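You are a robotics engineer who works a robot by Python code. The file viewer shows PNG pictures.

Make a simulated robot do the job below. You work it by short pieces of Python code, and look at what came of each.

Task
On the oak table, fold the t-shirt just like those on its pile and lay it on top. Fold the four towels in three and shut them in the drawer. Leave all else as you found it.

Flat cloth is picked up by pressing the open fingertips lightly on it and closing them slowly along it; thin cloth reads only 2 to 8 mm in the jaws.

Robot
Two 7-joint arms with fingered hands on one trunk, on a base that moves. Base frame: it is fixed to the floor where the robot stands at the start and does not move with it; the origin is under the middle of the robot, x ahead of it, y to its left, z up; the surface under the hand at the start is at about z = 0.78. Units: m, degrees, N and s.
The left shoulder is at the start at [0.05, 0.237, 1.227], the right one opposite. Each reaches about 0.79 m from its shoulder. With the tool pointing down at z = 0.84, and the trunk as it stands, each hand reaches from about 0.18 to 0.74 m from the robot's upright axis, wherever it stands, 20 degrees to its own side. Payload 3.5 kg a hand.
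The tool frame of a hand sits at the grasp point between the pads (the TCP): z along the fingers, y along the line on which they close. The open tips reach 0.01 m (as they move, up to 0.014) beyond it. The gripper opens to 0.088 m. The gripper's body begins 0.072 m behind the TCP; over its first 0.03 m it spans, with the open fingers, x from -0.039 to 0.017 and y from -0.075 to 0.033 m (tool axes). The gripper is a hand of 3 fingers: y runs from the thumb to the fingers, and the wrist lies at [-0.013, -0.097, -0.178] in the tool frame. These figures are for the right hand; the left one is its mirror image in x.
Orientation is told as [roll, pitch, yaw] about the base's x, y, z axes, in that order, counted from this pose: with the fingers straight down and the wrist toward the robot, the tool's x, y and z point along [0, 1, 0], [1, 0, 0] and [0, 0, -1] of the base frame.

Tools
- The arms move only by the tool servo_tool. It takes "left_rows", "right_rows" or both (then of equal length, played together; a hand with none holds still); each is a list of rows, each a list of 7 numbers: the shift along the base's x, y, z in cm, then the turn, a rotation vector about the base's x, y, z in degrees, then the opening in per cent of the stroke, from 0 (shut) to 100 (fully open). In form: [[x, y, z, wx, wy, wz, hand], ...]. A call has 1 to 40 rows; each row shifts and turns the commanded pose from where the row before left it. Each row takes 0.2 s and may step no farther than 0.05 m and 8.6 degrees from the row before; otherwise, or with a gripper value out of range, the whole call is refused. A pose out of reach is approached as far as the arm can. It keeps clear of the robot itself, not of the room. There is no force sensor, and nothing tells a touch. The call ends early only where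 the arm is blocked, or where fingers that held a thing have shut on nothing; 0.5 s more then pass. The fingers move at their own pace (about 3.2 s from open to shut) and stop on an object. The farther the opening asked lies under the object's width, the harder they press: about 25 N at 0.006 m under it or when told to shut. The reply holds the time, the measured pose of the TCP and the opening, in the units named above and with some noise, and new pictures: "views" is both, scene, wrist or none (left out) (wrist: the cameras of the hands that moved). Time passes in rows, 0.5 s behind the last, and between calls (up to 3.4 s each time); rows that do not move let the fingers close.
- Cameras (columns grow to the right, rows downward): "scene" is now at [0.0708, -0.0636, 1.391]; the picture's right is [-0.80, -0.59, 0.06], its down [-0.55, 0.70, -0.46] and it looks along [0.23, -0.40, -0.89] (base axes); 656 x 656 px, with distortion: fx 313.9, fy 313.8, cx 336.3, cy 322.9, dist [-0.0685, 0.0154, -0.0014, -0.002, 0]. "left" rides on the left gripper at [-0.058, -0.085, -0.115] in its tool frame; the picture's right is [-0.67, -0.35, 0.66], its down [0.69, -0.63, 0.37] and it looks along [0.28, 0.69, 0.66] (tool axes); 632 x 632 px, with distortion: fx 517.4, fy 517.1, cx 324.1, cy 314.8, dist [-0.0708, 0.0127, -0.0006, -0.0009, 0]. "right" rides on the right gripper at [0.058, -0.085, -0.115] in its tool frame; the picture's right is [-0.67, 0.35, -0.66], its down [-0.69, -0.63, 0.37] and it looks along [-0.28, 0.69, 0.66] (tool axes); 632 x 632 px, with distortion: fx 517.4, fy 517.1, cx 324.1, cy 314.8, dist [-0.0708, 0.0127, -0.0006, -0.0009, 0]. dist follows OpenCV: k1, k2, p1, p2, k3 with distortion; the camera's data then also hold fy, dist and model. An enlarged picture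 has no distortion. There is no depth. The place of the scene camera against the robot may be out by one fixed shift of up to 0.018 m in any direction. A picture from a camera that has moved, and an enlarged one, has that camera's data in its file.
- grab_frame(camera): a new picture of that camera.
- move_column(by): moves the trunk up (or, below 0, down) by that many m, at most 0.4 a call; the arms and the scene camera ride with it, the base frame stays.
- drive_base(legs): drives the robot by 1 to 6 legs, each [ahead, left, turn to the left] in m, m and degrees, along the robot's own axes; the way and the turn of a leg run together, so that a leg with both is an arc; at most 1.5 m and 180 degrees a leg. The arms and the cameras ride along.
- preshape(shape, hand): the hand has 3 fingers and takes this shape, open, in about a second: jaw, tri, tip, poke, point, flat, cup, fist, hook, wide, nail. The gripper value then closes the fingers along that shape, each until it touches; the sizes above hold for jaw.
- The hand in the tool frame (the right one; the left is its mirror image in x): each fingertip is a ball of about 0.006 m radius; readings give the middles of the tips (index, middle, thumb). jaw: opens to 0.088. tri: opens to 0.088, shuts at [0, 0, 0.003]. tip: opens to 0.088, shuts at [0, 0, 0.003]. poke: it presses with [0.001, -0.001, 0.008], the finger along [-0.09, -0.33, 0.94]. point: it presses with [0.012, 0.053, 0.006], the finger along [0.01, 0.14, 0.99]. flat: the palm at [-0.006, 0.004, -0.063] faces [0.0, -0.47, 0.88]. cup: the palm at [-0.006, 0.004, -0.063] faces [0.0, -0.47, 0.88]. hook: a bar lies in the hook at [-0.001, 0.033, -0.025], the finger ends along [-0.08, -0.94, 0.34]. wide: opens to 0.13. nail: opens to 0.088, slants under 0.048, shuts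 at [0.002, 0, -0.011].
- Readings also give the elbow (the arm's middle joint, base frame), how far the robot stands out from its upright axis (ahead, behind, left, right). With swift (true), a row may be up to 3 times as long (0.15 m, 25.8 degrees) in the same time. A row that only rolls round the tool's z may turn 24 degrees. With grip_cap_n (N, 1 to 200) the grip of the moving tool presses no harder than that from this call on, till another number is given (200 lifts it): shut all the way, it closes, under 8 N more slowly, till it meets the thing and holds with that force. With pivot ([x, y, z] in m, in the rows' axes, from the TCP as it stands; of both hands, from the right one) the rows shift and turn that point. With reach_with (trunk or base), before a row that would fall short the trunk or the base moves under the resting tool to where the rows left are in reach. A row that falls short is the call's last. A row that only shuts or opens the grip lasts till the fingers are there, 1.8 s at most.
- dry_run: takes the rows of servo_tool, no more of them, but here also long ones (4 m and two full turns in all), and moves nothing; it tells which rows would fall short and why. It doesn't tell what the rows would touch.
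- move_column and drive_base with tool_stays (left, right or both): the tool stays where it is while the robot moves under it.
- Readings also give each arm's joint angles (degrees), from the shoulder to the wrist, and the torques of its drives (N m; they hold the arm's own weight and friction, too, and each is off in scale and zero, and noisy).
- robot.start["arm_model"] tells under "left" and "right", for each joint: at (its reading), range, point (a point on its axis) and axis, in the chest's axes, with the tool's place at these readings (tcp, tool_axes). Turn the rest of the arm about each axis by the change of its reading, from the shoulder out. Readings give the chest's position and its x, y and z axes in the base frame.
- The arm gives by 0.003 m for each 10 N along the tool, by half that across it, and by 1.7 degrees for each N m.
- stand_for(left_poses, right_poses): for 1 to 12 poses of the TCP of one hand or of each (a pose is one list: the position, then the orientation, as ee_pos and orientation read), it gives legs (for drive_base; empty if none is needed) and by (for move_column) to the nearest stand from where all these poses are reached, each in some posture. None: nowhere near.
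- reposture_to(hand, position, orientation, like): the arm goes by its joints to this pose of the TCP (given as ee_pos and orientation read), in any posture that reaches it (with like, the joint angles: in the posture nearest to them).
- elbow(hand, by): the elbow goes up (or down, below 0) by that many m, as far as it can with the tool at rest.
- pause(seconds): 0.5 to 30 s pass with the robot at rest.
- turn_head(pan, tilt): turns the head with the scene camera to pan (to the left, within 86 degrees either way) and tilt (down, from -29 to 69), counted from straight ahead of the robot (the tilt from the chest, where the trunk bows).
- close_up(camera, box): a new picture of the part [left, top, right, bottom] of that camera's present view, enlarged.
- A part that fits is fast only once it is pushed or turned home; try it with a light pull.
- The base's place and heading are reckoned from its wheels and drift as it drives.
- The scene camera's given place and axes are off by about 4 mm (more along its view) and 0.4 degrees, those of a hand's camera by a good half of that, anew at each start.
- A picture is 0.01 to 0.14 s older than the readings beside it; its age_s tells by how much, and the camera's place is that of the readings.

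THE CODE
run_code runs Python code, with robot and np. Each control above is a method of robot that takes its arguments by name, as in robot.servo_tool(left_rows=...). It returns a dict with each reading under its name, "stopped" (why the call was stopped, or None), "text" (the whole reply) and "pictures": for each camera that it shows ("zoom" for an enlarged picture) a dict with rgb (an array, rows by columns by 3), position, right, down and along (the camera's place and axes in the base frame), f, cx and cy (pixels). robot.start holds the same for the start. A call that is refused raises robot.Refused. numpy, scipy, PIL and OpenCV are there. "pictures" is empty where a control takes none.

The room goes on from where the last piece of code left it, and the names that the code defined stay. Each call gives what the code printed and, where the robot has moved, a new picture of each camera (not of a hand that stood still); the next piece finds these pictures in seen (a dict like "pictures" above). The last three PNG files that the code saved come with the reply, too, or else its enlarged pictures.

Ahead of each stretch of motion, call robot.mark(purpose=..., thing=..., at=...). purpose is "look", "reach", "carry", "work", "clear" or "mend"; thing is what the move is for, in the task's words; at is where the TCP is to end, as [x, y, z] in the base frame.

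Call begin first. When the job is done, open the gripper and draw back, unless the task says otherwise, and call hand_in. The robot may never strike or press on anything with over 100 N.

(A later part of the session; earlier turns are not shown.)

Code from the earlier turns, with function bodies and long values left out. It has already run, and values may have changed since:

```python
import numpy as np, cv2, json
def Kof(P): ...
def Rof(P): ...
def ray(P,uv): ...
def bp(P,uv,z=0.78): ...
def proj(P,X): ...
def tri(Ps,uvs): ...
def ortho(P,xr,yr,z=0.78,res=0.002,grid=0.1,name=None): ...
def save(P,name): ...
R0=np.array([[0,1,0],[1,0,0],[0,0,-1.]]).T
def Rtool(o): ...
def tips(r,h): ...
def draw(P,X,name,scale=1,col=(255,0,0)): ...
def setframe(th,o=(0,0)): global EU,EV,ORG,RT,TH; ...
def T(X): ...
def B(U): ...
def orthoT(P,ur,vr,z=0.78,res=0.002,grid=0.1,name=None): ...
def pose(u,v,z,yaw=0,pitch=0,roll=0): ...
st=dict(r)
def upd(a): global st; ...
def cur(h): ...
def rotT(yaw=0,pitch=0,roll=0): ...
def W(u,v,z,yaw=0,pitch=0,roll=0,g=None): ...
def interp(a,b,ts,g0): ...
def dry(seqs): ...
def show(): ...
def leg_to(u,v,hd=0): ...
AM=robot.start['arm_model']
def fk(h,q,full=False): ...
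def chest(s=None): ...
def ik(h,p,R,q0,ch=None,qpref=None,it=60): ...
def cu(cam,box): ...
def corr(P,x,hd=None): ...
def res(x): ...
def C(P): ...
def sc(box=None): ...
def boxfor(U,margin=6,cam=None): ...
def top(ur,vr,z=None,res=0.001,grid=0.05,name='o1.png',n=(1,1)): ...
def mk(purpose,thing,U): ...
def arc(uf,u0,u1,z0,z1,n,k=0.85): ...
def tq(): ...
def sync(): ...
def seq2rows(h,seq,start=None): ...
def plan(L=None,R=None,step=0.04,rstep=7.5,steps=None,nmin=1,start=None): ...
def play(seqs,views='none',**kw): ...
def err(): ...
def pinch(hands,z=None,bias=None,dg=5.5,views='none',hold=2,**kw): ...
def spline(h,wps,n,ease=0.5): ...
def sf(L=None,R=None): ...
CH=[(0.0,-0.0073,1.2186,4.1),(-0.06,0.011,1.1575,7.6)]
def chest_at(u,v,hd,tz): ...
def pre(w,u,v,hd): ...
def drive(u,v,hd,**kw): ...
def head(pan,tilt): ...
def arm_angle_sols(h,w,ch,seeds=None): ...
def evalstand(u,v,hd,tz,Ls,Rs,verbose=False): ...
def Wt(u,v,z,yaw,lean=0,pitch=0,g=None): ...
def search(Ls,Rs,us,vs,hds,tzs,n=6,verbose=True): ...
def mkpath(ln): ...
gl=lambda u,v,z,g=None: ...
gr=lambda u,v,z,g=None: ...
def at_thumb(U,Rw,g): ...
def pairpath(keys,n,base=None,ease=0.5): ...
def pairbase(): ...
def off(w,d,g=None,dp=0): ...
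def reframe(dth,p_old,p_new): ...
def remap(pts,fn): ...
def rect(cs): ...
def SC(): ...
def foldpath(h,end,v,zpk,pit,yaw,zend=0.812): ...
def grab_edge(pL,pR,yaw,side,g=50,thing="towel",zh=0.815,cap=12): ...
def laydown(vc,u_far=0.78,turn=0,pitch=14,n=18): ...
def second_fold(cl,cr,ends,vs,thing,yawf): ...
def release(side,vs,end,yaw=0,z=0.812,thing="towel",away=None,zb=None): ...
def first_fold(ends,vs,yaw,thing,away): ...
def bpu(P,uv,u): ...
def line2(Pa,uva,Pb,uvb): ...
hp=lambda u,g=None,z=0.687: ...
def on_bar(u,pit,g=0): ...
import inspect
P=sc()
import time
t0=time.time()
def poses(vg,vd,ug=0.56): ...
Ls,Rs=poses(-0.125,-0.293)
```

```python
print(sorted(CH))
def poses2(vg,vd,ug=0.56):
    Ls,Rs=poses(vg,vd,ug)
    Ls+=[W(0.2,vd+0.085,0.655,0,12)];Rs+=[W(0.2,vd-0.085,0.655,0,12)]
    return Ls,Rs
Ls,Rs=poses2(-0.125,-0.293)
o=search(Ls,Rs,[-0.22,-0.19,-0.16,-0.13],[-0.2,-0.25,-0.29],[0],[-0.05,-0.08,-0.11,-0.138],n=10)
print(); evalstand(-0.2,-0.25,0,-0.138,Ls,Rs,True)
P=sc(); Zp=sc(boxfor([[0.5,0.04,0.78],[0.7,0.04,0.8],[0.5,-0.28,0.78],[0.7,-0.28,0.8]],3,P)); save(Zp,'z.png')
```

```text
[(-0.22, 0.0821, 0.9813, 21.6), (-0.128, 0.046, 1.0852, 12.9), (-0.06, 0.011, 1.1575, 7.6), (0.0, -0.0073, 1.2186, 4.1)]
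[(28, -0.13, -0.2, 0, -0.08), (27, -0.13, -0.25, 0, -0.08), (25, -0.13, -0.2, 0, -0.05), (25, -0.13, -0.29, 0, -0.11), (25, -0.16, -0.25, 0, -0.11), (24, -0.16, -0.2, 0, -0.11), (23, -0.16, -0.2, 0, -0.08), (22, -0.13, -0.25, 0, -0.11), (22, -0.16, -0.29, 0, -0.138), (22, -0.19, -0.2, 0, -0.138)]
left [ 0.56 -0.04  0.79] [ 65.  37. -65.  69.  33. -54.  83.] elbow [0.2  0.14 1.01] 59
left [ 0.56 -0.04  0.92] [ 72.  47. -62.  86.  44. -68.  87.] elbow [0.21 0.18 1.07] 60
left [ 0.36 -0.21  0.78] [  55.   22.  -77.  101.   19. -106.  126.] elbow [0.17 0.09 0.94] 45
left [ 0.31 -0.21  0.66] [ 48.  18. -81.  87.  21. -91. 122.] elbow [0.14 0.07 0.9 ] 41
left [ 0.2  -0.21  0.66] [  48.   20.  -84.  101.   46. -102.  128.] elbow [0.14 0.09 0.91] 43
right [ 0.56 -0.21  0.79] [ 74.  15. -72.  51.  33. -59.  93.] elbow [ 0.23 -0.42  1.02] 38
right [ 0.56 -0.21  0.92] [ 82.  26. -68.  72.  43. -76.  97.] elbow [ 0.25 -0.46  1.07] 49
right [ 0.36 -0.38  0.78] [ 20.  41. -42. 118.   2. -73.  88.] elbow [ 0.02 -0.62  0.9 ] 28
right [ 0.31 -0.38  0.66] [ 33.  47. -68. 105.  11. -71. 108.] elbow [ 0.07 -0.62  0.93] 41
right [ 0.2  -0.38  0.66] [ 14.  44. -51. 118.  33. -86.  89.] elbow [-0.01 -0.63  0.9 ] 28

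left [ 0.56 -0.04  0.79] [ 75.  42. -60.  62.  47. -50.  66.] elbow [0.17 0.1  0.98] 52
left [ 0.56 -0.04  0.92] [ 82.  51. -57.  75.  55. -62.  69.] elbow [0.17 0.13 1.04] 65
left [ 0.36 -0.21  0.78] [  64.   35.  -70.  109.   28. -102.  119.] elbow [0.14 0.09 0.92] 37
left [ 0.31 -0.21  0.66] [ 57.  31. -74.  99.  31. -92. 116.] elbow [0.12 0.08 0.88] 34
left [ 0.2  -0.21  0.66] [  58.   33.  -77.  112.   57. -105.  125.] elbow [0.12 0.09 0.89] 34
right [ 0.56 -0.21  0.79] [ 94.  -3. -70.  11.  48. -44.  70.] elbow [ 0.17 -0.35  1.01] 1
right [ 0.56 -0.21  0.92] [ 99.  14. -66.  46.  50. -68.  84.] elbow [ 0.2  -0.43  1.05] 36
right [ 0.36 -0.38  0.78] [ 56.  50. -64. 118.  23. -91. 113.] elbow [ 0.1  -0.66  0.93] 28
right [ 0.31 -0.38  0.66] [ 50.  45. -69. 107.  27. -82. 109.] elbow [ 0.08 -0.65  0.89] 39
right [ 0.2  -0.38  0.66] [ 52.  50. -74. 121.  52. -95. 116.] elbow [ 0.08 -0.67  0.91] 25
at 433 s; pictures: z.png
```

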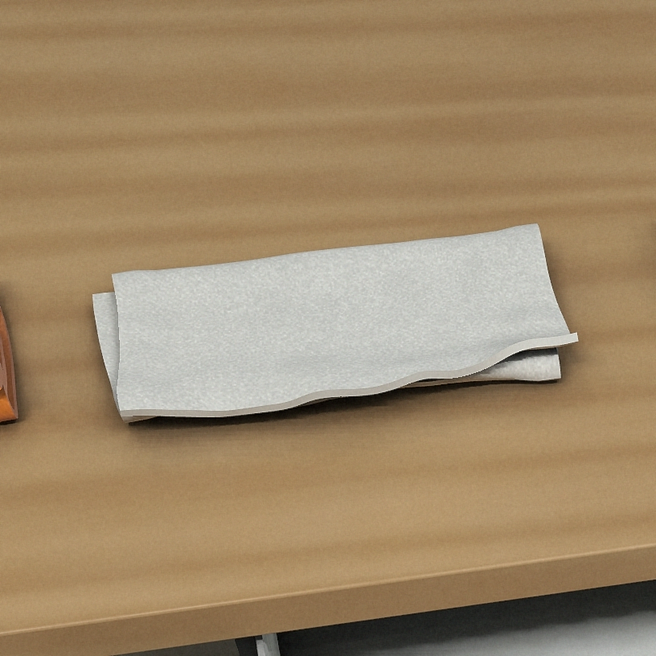

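```python
sync()
s=plan(R=[W(0.0726,-0.289,0.676,0,-35,g=36)],nmin=1)
s2=plan(R=[W(0.062,-0.289,0.72,0,-30,g=36),W(0.066,-0.28,0.79,0,-20,g=40),W(0.16,-0.22,0.86,0,-12,g=50),W(0.30,-0.10,0.885,0,-12,g=50)],steps=[0.015,0.03,0.04,0.04],start=s)
ok=dry(s2)
if ok:
    mk("clear","drawer",[0.30,-0.10,0.885])
    a=play(s2,grip_cap_n=12); show()
```

```text
dry(17): right hand would fall short: row 6, 7, 8, 9, 10, 11, 12 (row 6: joint 4 at its end (1 is at the shoulder); short by 0.019 m and 3.0 degrees; another posture of the arm reaches the last pose; with reach_with the robot looks for a place from which the rows are in reach)
at 433 s; pictures: scene
```

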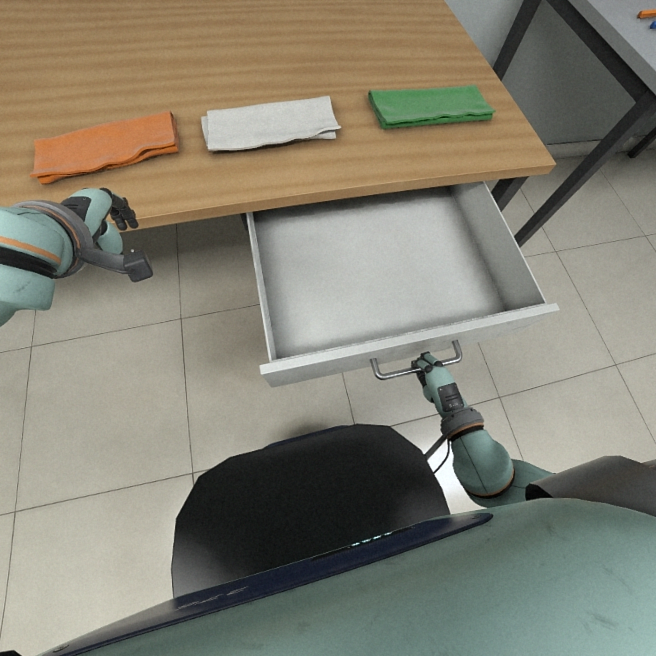

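```python
for name,wp in {
 'a':[W(0.064,-0.289,0.72,0,-35,g=36),W(0.078,-0.295,0.775,0,-38,g=36),W(0.18,-0.29,0.81,0,-32,g=44),W(0.28,-0.2,0.86,0,-20,g=50),W(0.33,-0.10,0.885,0,-12,g=50)],
 'b':[W(0.064,-0.289,0.72,0,-38,g=36),W(0.078,-0.31,0.775,0,-48,g=36),W(0.19,-0.31,0.80,0,-40,g=44),W(0.29,-0.22,0.85,0,-22,g=50),W(0.33,-0.10,0.885,0,-12,g=50)],
 'c':[W(0.064,-0.289,0.72,0,-33,g=36),W(0.078,-0.33,0.775,0,-30,g=36),W(0.19,-0.33,0.80,0,-25,g=44),W(0.29,-0.22,0.85,0,-18,g=50),W(0.33,-0.10,0.885,0,-12,g=50)],
 }.items():
    s2=plan(R=wp,steps=[0.015,0.02,0.04,0.04,0.04],start=s)
    print(name); dry(s2)
    q=st['right_joint angles']
    out=[]
    for w in s2['right']:
        q,e,er,pts=ik('right',w[0],w[1],q); out.append(round(q[3]))
    print(out)
print(AM['right']['range'])
```

```text
a
dry(17): right hand would fall short: row 6, 7, 8, 9, 10, 11, 12, 13, 14, 15, 16, 17 (row 6: joint 4 at its end (1 is at the shoulder); short by 0.007 m and 0.0 degrees; another posture of the arm reaches the last pose; with reach_with the robot looks for a place from which the rows are in reach)
[129, 133, 136, 139, 142, 142, 142, 142, 142, 142, 142, 142, 142, 138, 132, 125, 117]
b
dry(19): right hand would fall short: row 10, 11, 12, 13, 14, 15, 16, 17, 18, 19 (row 10: joint 4 at its end (1 is at the shoulder); short by 0.019 m and 2.0 degrees; another posture of the arm reaches the last pose; with reach_with the robot looks for a place from which the rows are in reach)
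[129, 132, 134, 137, 138, 139, 140, 141, 142, 142, 142, 142, 142, 142, 137, 133, 129, 123, 117]
c
dry(19): right hand would fall short: row 6, 7, 8, 9, 10, 11, 12, 13, 14, 15, 16, 17, 18, 19 (row 6: joint 4 at its end (1 is at the shoulder); short by 0.015 m and 1.0 degrees; another posture of the arm reaches the last pose; with reach_with the robot looks for a place from which the rows are in reach)
[129, 133, 137, 140, 142, 142, 142, 142, 142, 142, 142, 142, 142, 141, 136, 132, 128, 123, 117]
[[-66.0, 170.0], [-23.0, 147.0], [-147.0, 147.0], [2.0, 144.0], [-164.0, 164.0], [-164.0, 164.0], [-172.0, 172.0]]
at 433 s; pictures: scene
```

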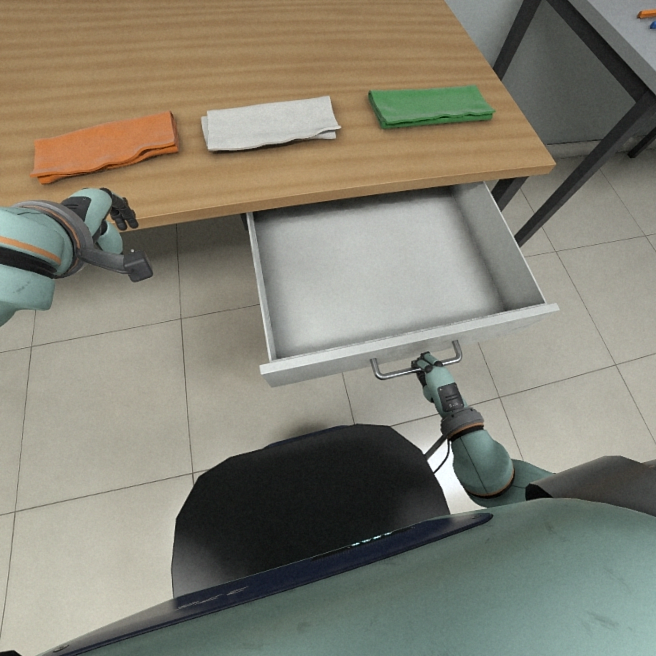

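```python
ch=chest_at(-0.204,-0.0625,0.6,-0.075); print(T(ch[0]), T(chest()[0]))
wp=[W(0.064,-0.289,0.78,0,-35,g=36),W(0.12,-0.29,0.80,0,-33,g=40),W(0.20,-0.27,0.825,0,-26,g=44),W(0.28,-0.2,0.86,0,-18,g=50),W(0.33,-0.10,0.885,0,-12,g=50)]
q=st['right_joint angles']; out=[]
for w in plan(R=wp[1:],start={'right':wp[:1]})['right']:
    q,e,er,pts=ik('right',w[0],w[1],q,ch); out.append((round(q[3]),round(e,3)))
print(out)
```

```text
[-0.1831 -0.0623  1.1419] [-0.1619 -0.0587  1.0726]
[(136, 0.0), (138, 0.0), (139, 0.0), (140, 0.0), (139, 0.0), (138, 0.0), (136, 0.0), (132, 0.0), (127, 0.0), (122, 0.0), (116, 0.0), (108, 0.0)]
at 433 s; pictures: none, as the robot has not moved
```

```python
s2=plan(R=[W(0.064,-0.289,0.715,0,-35,g=36)],steps=[0.014],start=s)
if dry(s2):
    mk("clear","drawer",[0.064,-0.289,0.785])
    a=play(s2,grip_cap_n=12); show()
    a=upd(robot.move_column(by=0.07)); sync(); show()
```

```text
dry(4): every row is in reach
left T [0.2759 0.0956 0.888 ] rpy [-0.1 -9.9  0.2] w 0.0433 elbow [0.084 0.359 0.922] q [52.3, 48.0, -33.4, 137.0, 73.3, -129.6, 111.1]
right T [ 0.063  -0.2899  0.7159] rpy [ -0.  -34.7   0.2] w 0.0279 elbow [-0.288 -0.509  0.917] q [-31.0, 49.3, -38.4, 138.6, -62.0, -56.7, 111.4]
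base [-0.2041 -0.0626] 0.6 chest [-0.1627 -0.0591  1.073 ] bow 13.6 travel [-0.156, 0.299] out [0.53, 0.25, 0.49, 0.52] clock 434.8
left T [0.276  0.0965 0.9564] rpy [-0.  -9.7  0.2] w 0.0433 elbow [0.062 0.363 1.019] q [50.8, 49.2, -39.0, 130.3, 67.6, -118.2, 105.4]
right T [ 0.0628 -0.2896  0.7853] rpy [ -0.2 -34.6   0.4] w 0.0299 elbow [-0.388 -0.363  0.958] q [-45.3, 17.9, -17.1, 135.1, -48.8, -16.9, 63.8]
base [-0.2041 -0.0626] 0.6 chest [-0.1923 -0.0585  1.1485] bow 8.1 travel [-0.226, 0.229] out [0.53, 0.25, 0.49, 0.36] clock 436.2
at 436 s; pictures: scene, right, left
```

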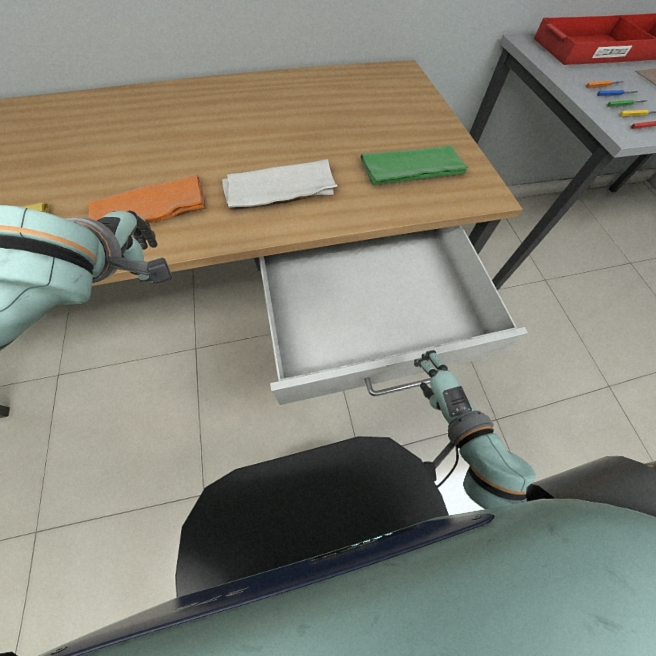

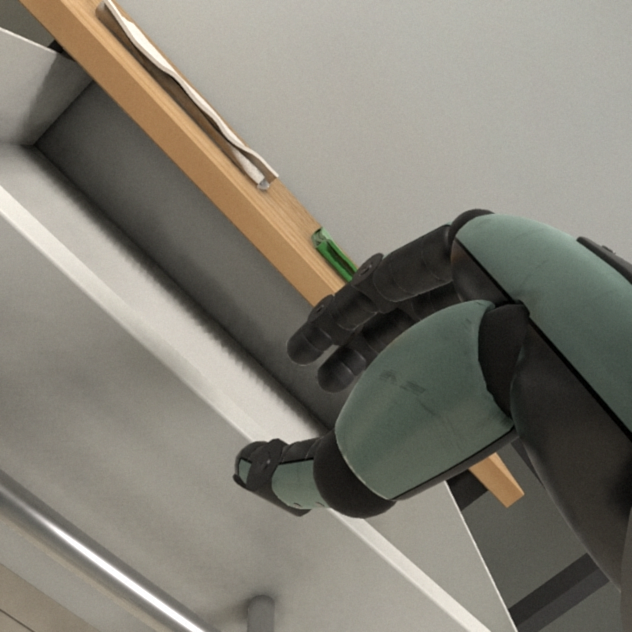

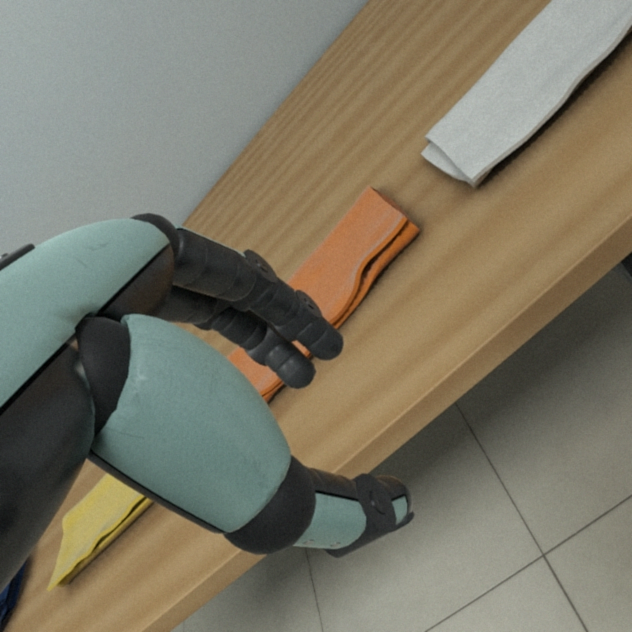

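```python
try:
    print('back corner',T(bp(seen['right'],(33,147),0.638)))
except Exception as e: print(e)
wp=[W(0.12,-0.29,0.802,0,-33,g=40),W(0.20,-0.27,0.825,0,-26,g=44),W(0.28,-0.2,0.86,0,-18,g=50),W(0.33,-0.075,0.88,0,-12,g=50)]
wl=[W(0.285,0.096,0.945,0,-10),W(0.30,0.096,0.925,0,-11),W(0.315,0.096,0.90,0,-12),W(0.33,0.097,0.88,0,-12)]
s2=plan(L=wl,R=wp,step=0.035)
ok=dry(s2)
```

```text
back corner [[ 0.5239 -0.0497  0.638 ]]
dry(13): every row is in reach
at 436 s; pictures: scene
```

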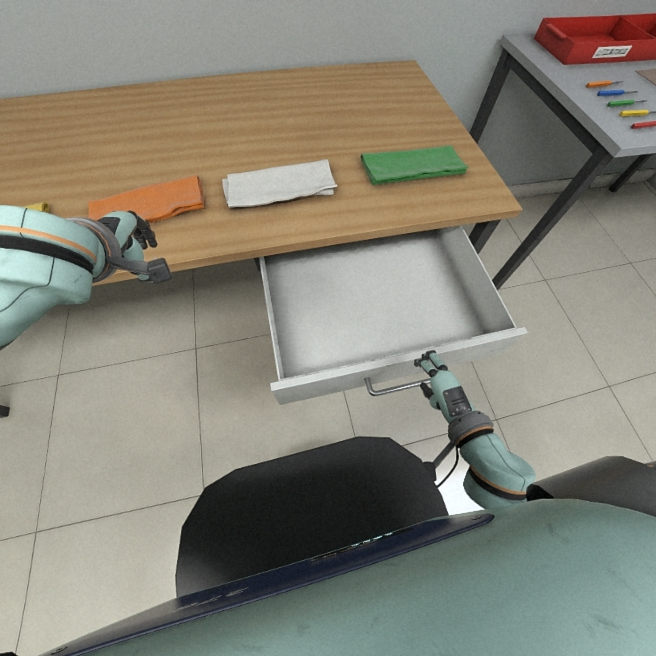

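```python
mk("reach","white towel",[0.41,-0.21,0.88])
a=play(s2)
a=drive(-0.125,-0.2,0); show()
a=head(0,50)
b=top((0.05,0.75),(-0.7,0.4),z=0.795,res=0.001,n=(2,3))
```

```text
left T [ 0.4101 -0.0436  0.8815] rpy [ -0.3 -12.2  -0.8] w 0.0433 elbow [0.132 0.216 0.99 ] q [46.4, 45.6, -44.8, 115.9, 45.4, -95.0, 92.3]
right T [ 0.4079 -0.215   0.8806] rpy [  0.1 -12.1  -1. ] w 0.0427 elbow [ 0.126 -0.438  0.91 ] q [43.0, 9.6, -35.8, 103.7, 28.0, -110.2, 83.6]
base [-0.1273 -0.1963] -0.3 chest [-0.112  -0.1925  1.1483] bow 8.2 travel [-0.225, 0.229] out [0.59, 0.26, 0.48, 0.31] clock 441.4
at 443 s; pictures: scene, right, left, o1.png
```

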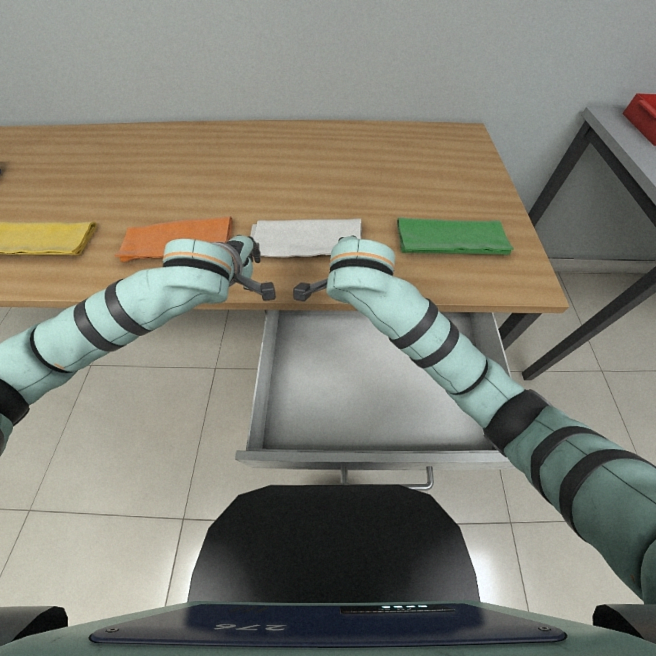

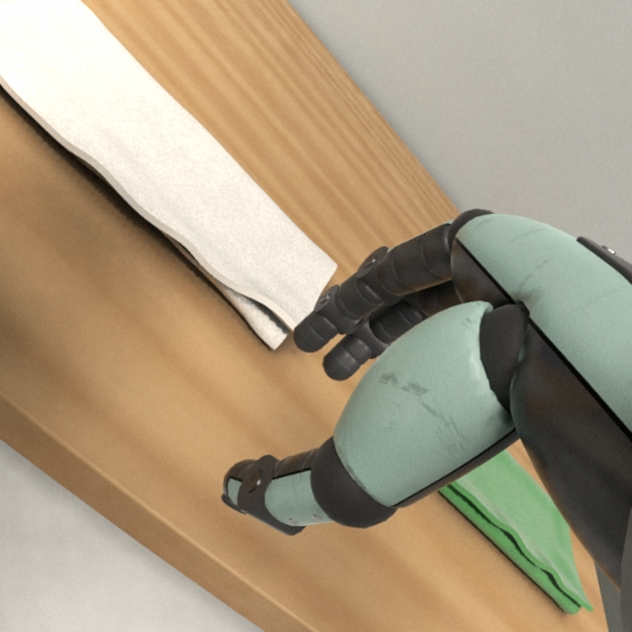

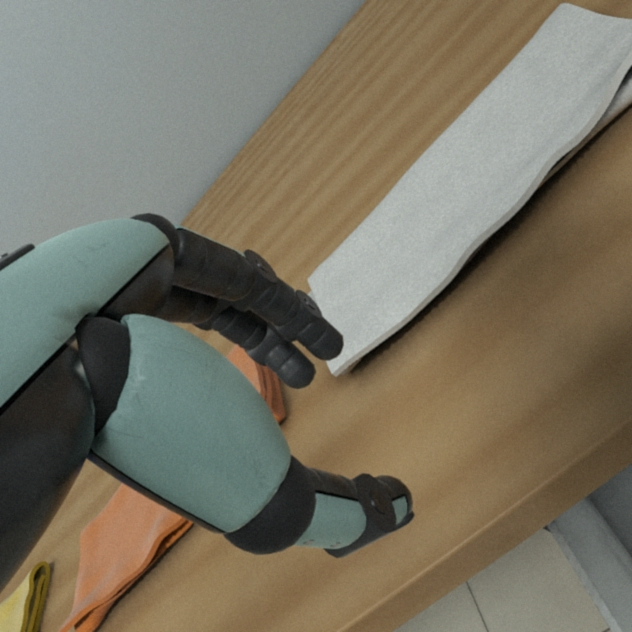

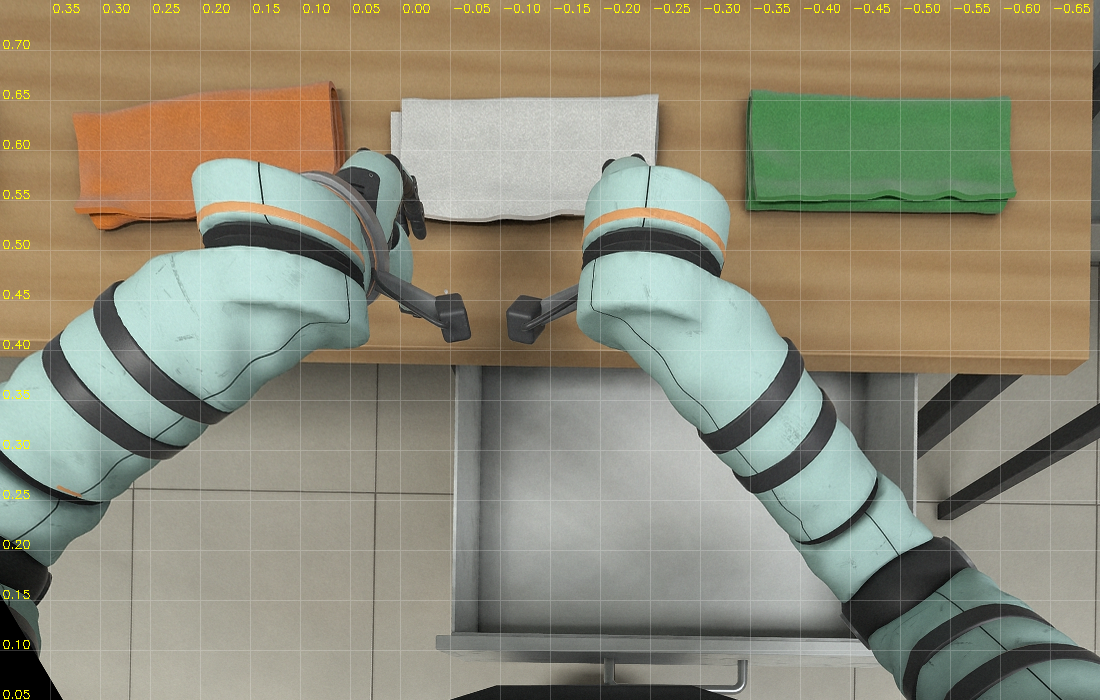

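```python
R_,L_=seen['right'],seen['left']
for z in (0.782,0.79,0.80):
    print(z,'R',T(bp(R_,[(274,348),(240,315),(200,268),(160,232),(110,183),(60,140),(0,85)],z)).round(3)[:,:2].tolist())
    print(z,'L',T(bp(L_,[(335,376),(370,350),(420,312),(470,258),(540,186),(600,135)],z)).round(3)[:,:2].tolist())
print('table edge',T(bp(R_,[(0,392),(200,540),(330,630)],0.78)).round(3), T(bp(L_,[(335,630),(632,420)],0.78)).round(3))
Zr=cu('right',[120,180,360,420]); save(Zr,'zr.png')
Zl=cu('left',[290,190,530,430]); save(Zl,'zl.png')
```

```text
0.782 R [[0.545, -0.243], [0.546, -0.214], [0.553, -0.177], [0.552, -0.147], [0.553, -0.109], [0.55, -0.075], [0.549, -0.036]]
0.782 L [[0.557, 0.015], [0.551, -0.016], [0.543, -0.056], [0.547, -0.098], [0.549, -0.154], [0.544, -0.193]]
0.79 R [[0.535, -0.24], [0.536, -0.211], [0.543, -0.177], [0.542, -0.147], [0.543, -0.111], [0.54, -0.079], [0.539, -0.041]]
0.79 L [[0.546, 0.01], [0.541, -0.019], [0.534, -0.058], [0.537, -0.098], [0.539, -0.151], [0.534, -0.189]]
0.8 R [[0.523, -0.235], [0.524, -0.208], [0.53, -0.175], [0.529, -0.147], [0.53, -0.113], [0.527, -0.083], [0.526, -0.047]]
0.8 L [[0.533, 0.004], [0.528, -0.023], [0.521, -0.06], [0.524, -0.098], [0.526, -0.149], [0.522, -0.184]]
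table edge [[ 0.416 -0.148  0.78 ]
 [ 0.416 -0.249  0.78 ]
 [ 0.416 -0.332  0.78 ]] [[ 0.417  0.064  0.78 ]
 [ 0.411 -0.099  0.78 ]]
at 443 s; pictures: zr.png, zl.png
```

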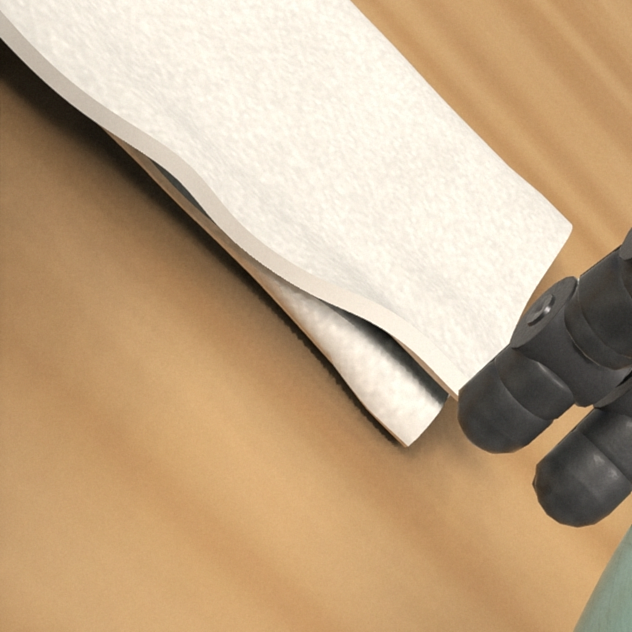

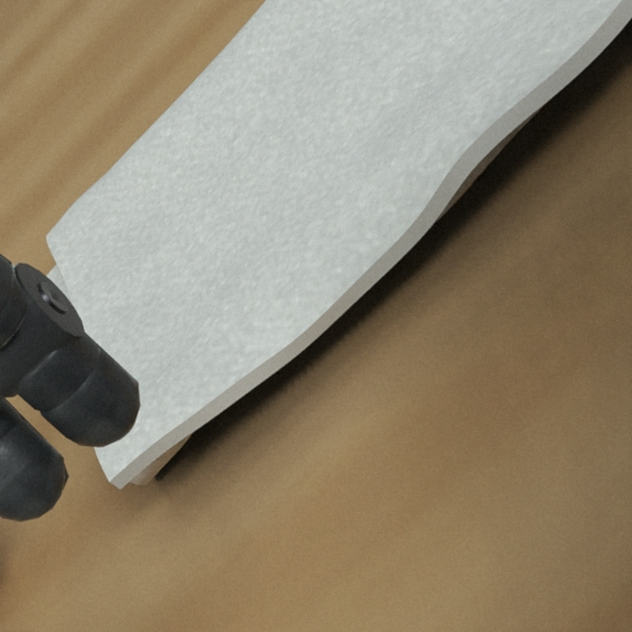

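```python
for h in('left','right'):
    print(h,st[h+'_fingertips'],tips(st,h))
    p,R=cur(h); 
    try:
        print(((np.array(st[h+'_fingertips'])-p)@(R.as_matrix()@R0)).round(4))
    except Exception as e: print(e)
def scoop_pose(F,yaw,g,zF=0.7945,zT=0.7862,gmin=14,dz=0.0,tz=0.004):
    """pose with the finger tips' middle over table point F, thumb on the table"""
    sep=0.088*max(g,gmin)/100+0.012; pit=-np.degrees(np.arcsin(min((zF-zT)/sep,0.45)))
    Rw=rotT(yaw,pit,0); Rm=Rw.as_matrix()@R0
    return (B([F[0],F[1],zF+dz])-Rm@np.array([0,sep/2,tz]),Rw,g)
for g in (50,30,14,0):
    w=scoop_pose((0.574,-0.04),0,g); print(g,T(w[0]).round(4),w[1].as_euler('xyz',degrees=True).round(1))
FL,FR=(0.574,-0.04),(0.575,-0.21)
s=plan(L=[scoop_pose(FL,0,50,dz=0.03),scoop_pose(FL,0,50)],R=[scoop_pose(FR,0,50,dz=0.03),scoop_pose(FR,0,50)],steps=[0.035,0.009])
dry(s)
s3=plan(L=[W(0.56,-0.04,0.92,0,-20),W(0.35,-0.208,0.90,0,-20),W(0.35,-0.208,0.76,0,-20),W(0.31,-0.208,0.655,0,-10)],R=[W(0.56,-0.21,0.92,0,-20),W(0.35,-0.378,0.90,0,-20),W(0.35,-0.378,0.76,0,-20),W(0.31,-0.378,0.655,0,-10)],start=s)
dry(s3)
```

```text
left [[-0.0053, 0.0276, 0.0032], [0.009, 0.0283, 0.0024], [0.0001, -0.0286, 0.0023]] [[ 0.3713 -0.198   0.8842]
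 [ 0.3775 -0.1851  0.8851]
 [ 0.323  -0.171   0.8732]]
[[ 0.0547 -0.5842  0.772 ]
 [ 0.0611 -0.5718  0.7755]
 [ 0.0054 -0.5576  0.7789]]
right [[0.0054, 0.0274, 0.0046], [-0.0098, 0.0279, 0.0036], [-0.0003, -0.0297, 0.0032]] [[ 0.3071 -0.3454  0.8817]
 [ 0.3012 -0.3594  0.8828]
 [ 0.2534 -0.3279  0.8711]]
[[ 0.224  -0.5738  0.7728]
 [ 0.2183 -0.5878  0.7708]
 [ 0.1695 -0.5566  0.7779]]
50 [ 0.5457 -0.04    0.7943] [ -0.   -8.5 -22.9]
30 [ 0.5544 -0.04    0.7943] [  0.  -12.5 -22.8]
14 [ 0.5612 -0.04    0.7941] [ -0.  -20.  -22.8]
0 [ 0.5612 -0.04    0.7941] [ -0.  -20.  -22.8]
dry(9): every row is in reach
dry(27): every row is in reach
at 443 s; pictures: scene
```

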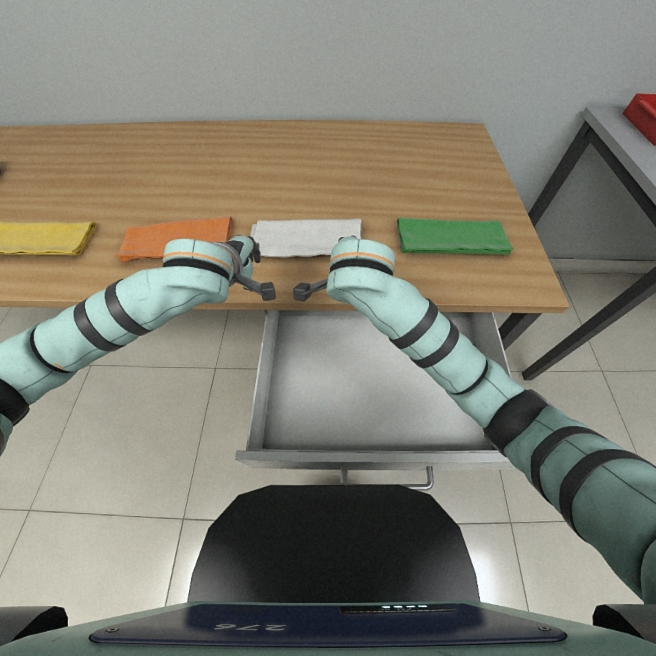

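```python
scoop_pose.__defaults__=(0.7945,0.7862,14,0.0,0.003)
s=plan(L=[scoop_pose(FL,0,50,dz=0.03),scoop_pose(FL,0,50)],R=[scoop_pose(FR,0,50,dz=0.03),scoop_pose(FR,0,50)],steps=[0.035,0.009])
mk("reach","white towel",[0.546,-0.21,0.794])
a=play(s,grip_cap_n=12); show()
for h in('left','right'): print(T(tips(st,h)).round(4))
Zr=cu('right',[150,250,430,530]); save(Zr,'zr.png')
Zl=cu('left',[200,250,480,530]); save(Zl,'zl.png')
```

```text
left T [ 0.546  -0.0404  0.7946] rpy [-0.2 -8.6  0.2] w 0.0436 elbow [0.187 0.134 0.996] q [58.3, 31.1, -50.2, 67.4, 39.0, -61.9, 69.8]
right T [ 0.5467 -0.2095  0.7946] rpy [-0.1 -8.7 -0.2] w 0.0438 elbow [ 0.196 -0.398  0.991] q [64.1, 7.9, -43.4, 49.8, 26.0, -65.7, 71.9]
base [-0.1273 -0.1961] -0.3 chest [-0.1122 -0.1926  1.1487] bow 8.2 travel [-0.225, 0.229] out [0.73, 0.26, 0.4, 0.3] clock 444.8
[[ 0.5737 -0.0456  0.7956]
 [ 0.5743 -0.0313  0.7964]
 [ 0.518  -0.0405  0.788 ]]
[[ 0.5751 -0.2046  0.7949]
 [ 0.5748 -0.2194  0.7953]
 [ 0.5184 -0.2093  0.7881]]
at 445 s; pictures: scene, right, left, zr.png, zl.png
```

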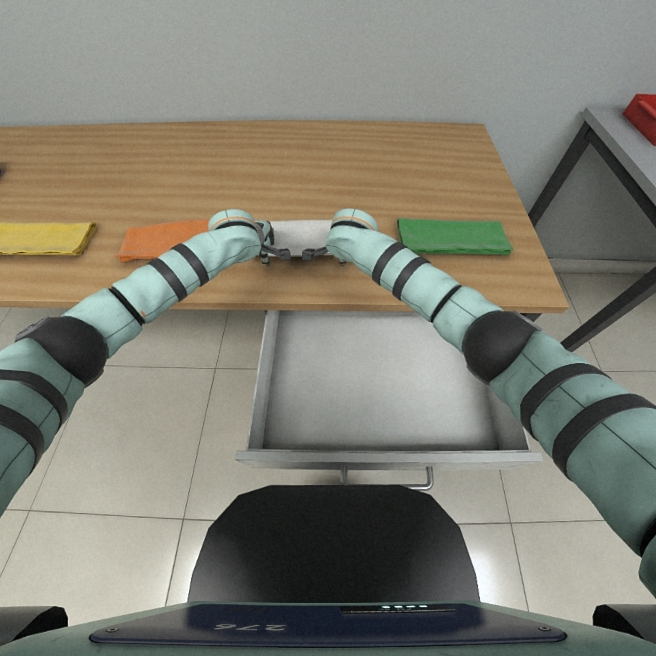

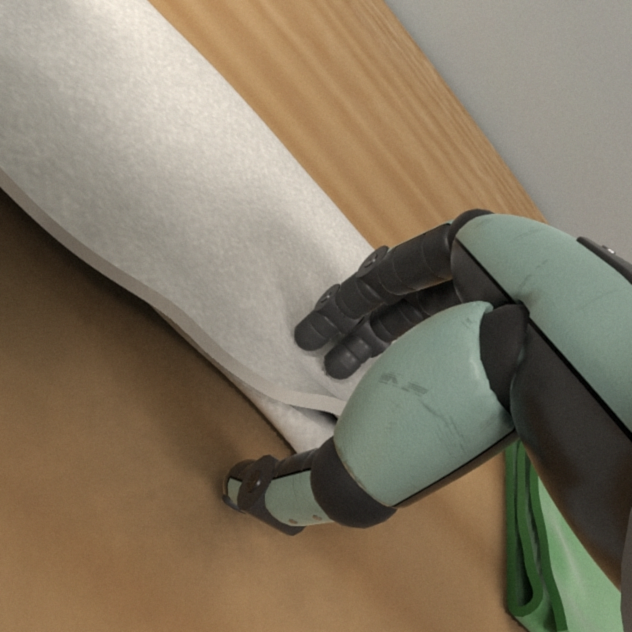

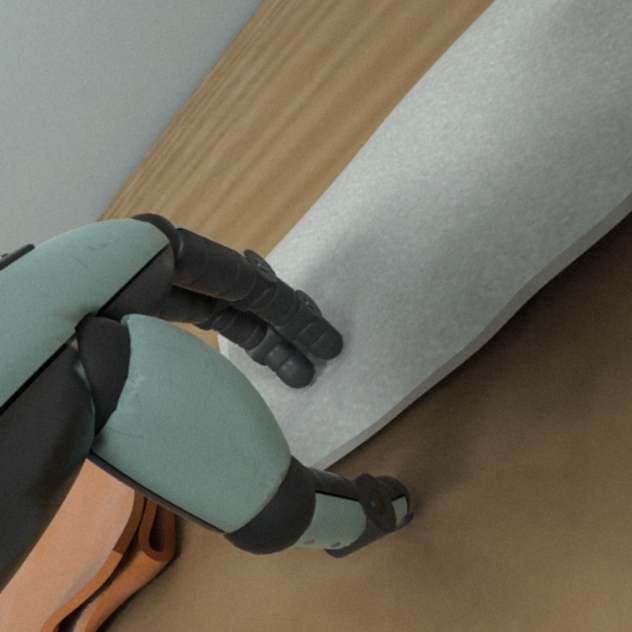

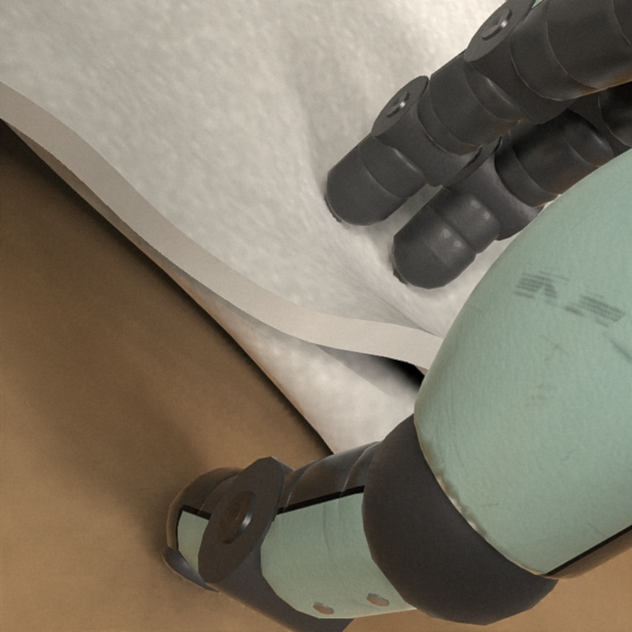

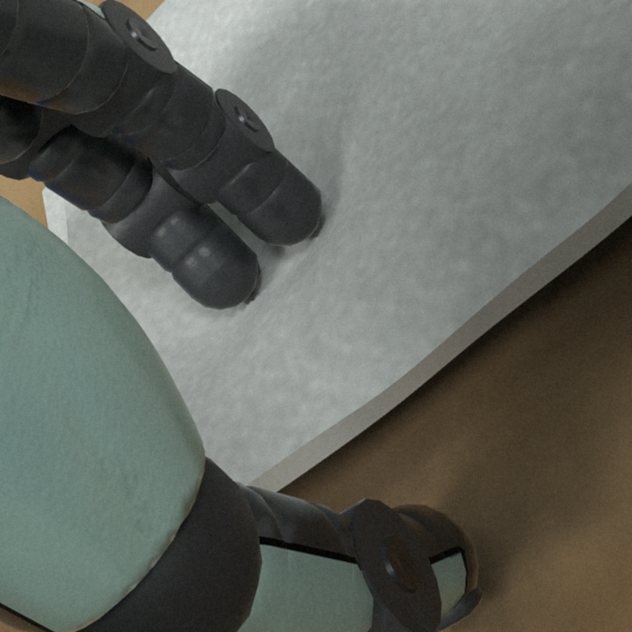

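```python
def scoop(FL,FR,yaw,g0=50,n=10,zT=0.7848,zF=0.7945):
    gs=g0*(1-np.arange(1,n+1)/n)
    s={'left':[scoop_pose(FL,yaw,g,zF=zF,zT=zT) for g in gs],'right':[scoop_pose(FR,yaw,g,zF=zF,zT=zT) for g in gs]}
    for h in s: s[h]+=[s[h][-1]]*2
    a=play(s); print('widths',st['left_width'],st['right_width'])
    for h in('left','right'): print(T(tips(st,h)).round(4).tolist())
    return a
a=scoop(FL,FR,0); show()
Zr=cu('right',[150,250,430,530]); save(Zr,'zr.png')
Zl=cu('left',[200,250,480,530]); save(Zl,'zl.png')
```

```text
widths 0.0117 0.0134
[[0.5724, -0.0445, 0.7952], [0.5718, -0.0313, 0.7959], [0.5541, -0.0405, 0.7909]]
[[0.5751, -0.2045, 0.7958], [0.575, -0.2195, 0.7953], [0.558, -0.2075, 0.7914]]
left T [ 0.5609 -0.04    0.794 ] rpy [ -0.1 -23.3   0.2] w 0.0117 elbow [0.17  0.138 0.974] q [53.5, 30.5, -50.5, 69.1, 13.3, -51.5, 81.5]
right T [ 0.5624 -0.2096  0.7937] rpy [ -0.3 -23.6   0. ] w 0.0134 elbow [ 0.185 -0.406  0.973] q [60.5, 8.6, -48.3, 51.7, 3.7, -56.0, 85.2]
base [-0.1273 -0.1961] -0.3 chest [-0.1127 -0.1925  1.1479] bow 8.2 travel [-0.225, 0.229] out [0.72, 0.26, 0.41, 0.3] clock 448.1
at 449 s; pictures: scene, right, left, zr.png, zl.png
```

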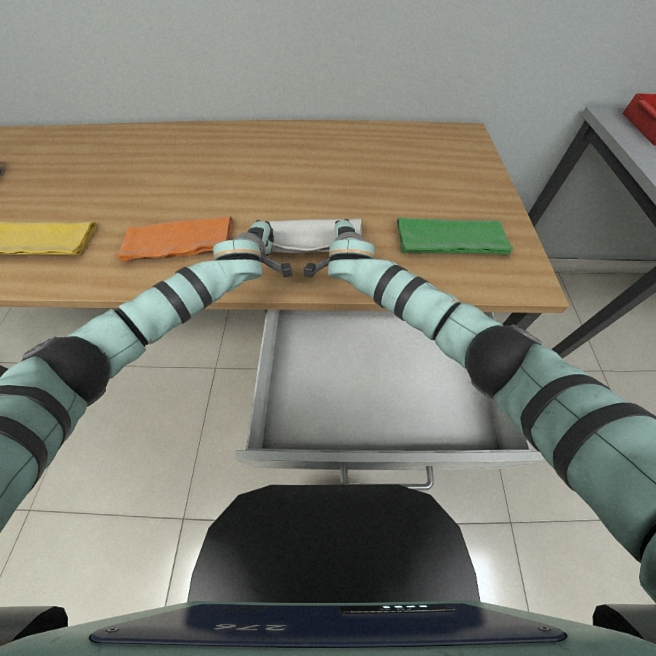

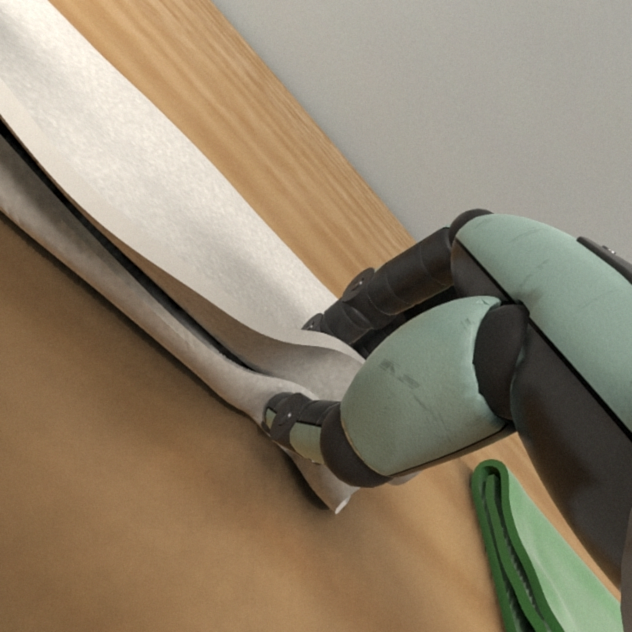

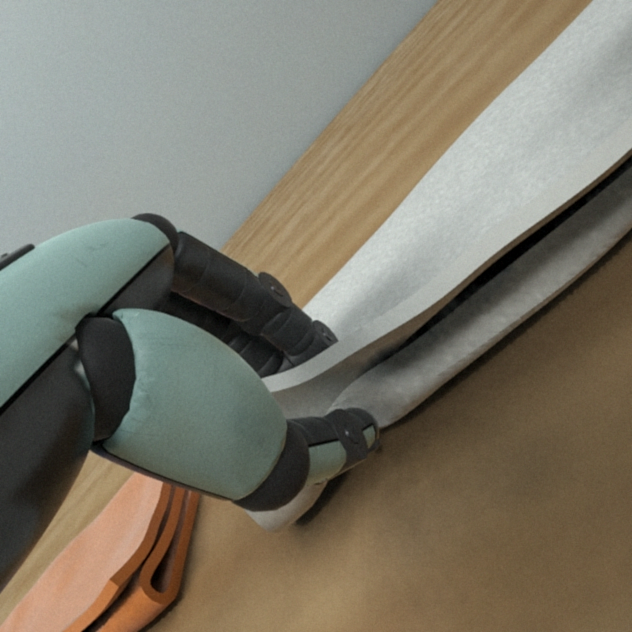

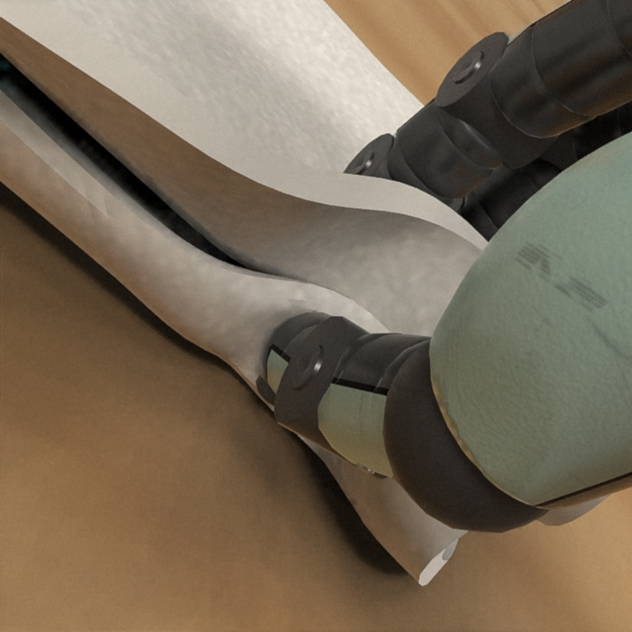

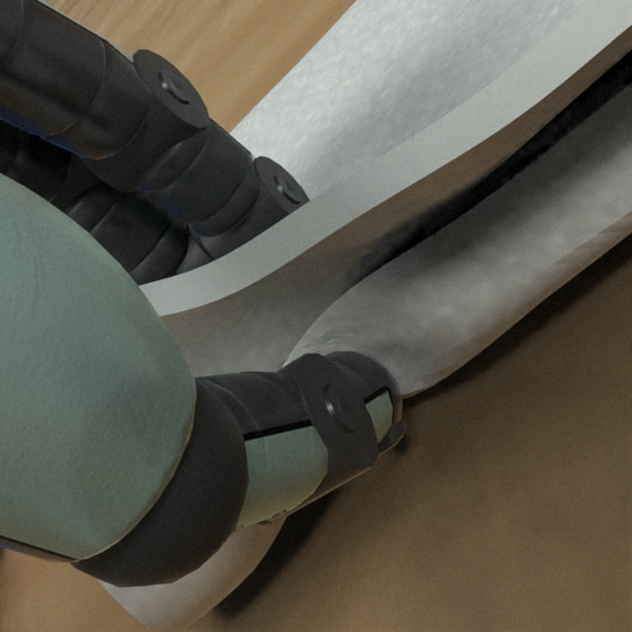

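```python
pb=pairbase()
s=pairpath([[0.565,-0.125,0.82,0,0],[0.572,-0.125,0.85,0,0]],7,pb,ease=0.2)
mk("carry","white towel",[0.31,-0.378,0.66])
a=play(s); show()
```

```text
left T [ 0.5717 -0.0411  0.8509] rpy [ -0.2 -23.2   0.2] w 0.0114 elbow [0.181 0.147 0.995] q [56.9, 33.1, -47.7, 74.7, 22.5, -58.6, 77.4]
right T [ 0.5724 -0.2102  0.849 ] rpy [ -0.3 -23.4   0. ] w 0.0101 elbow [ 0.198 -0.417  0.989] q [63.3, 11.5, -45.6, 59.0, 12.2, -63.8, 80.9]
base [-0.1273 -0.1961] -0.3 chest [-0.1109 -0.1924  1.1482] bow 8.3 travel [-0.225, 0.229] out [0.73, 0.26, 0.42, 0.31] clock 451.7
at 452 s; pictures: scene, right, left
```

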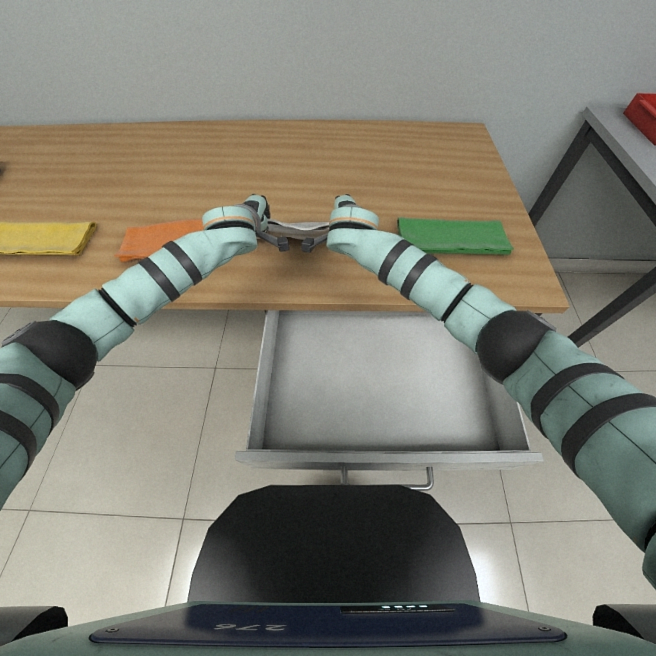

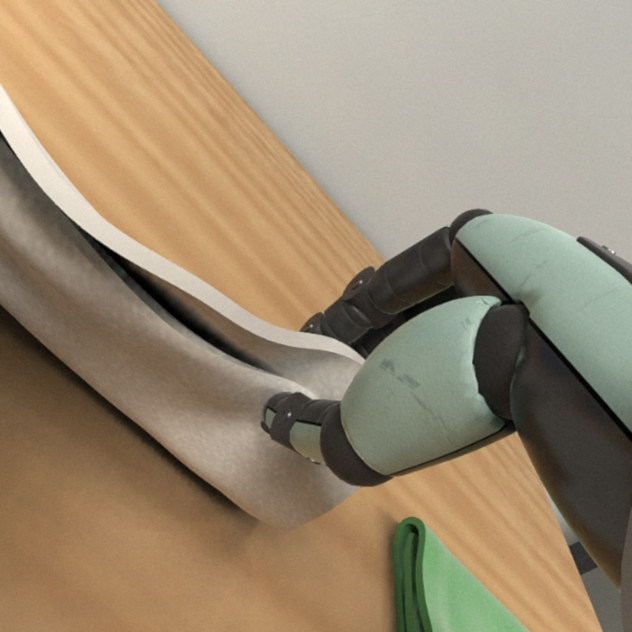

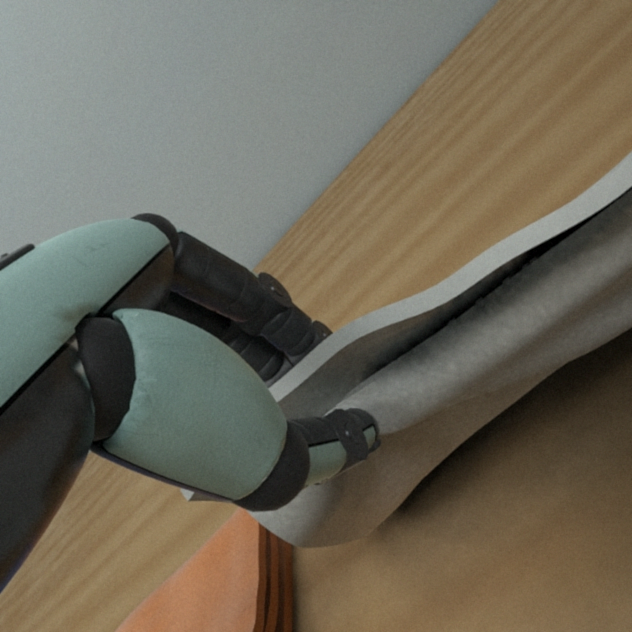

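```python
pb=pairbase()
s=pairpath([[0.56,-0.13,0.895,0,0],[0.47,-0.19,0.915,0,0],[0.37,-0.26,0.90,0,0],[0.335,-0.293,0.85,0,0],[0.335,-0.293,0.79,0,0]],20,pb,ease=0.6)
if dry(s):
    a=play(s); show()
    P=sc(); Zp=sc(boxfor([[0.25,-0.1,0.7],[0.45,-0.1,0.8],[0.25,-0.48,0.7],[0.45,-0.48,0.8]],3,P)); save(Zp,'z.png')
```

```text
dry(20): every row is in reach
left T [ 0.3344 -0.209   0.7905] rpy [ -0.1 -23.2   0.2] w 0.0097 elbow [0.108 0.083 0.899] q [40.0, 16.6, -65.5, 103.8, 8.7, -103.5, 110.4]
right T [ 0.3352 -0.3784  0.7898] rpy [ -0.  -23.6   0.1] w 0.0101 elbow [-0.007 -0.614  0.91 ] q [15.5, 41.5, -40.6, 121.6, 3.3, -74.2, 86.0]
base [-0.1273 -0.1961] -0.3 chest [-0.1129 -0.194   1.1485] bow 8.1 travel [-0.225, 0.229] out [0.5, 0.26, 0.33, 0.5] clock 456.9
at 457 s; pictures: scene, right, left, z.png
```

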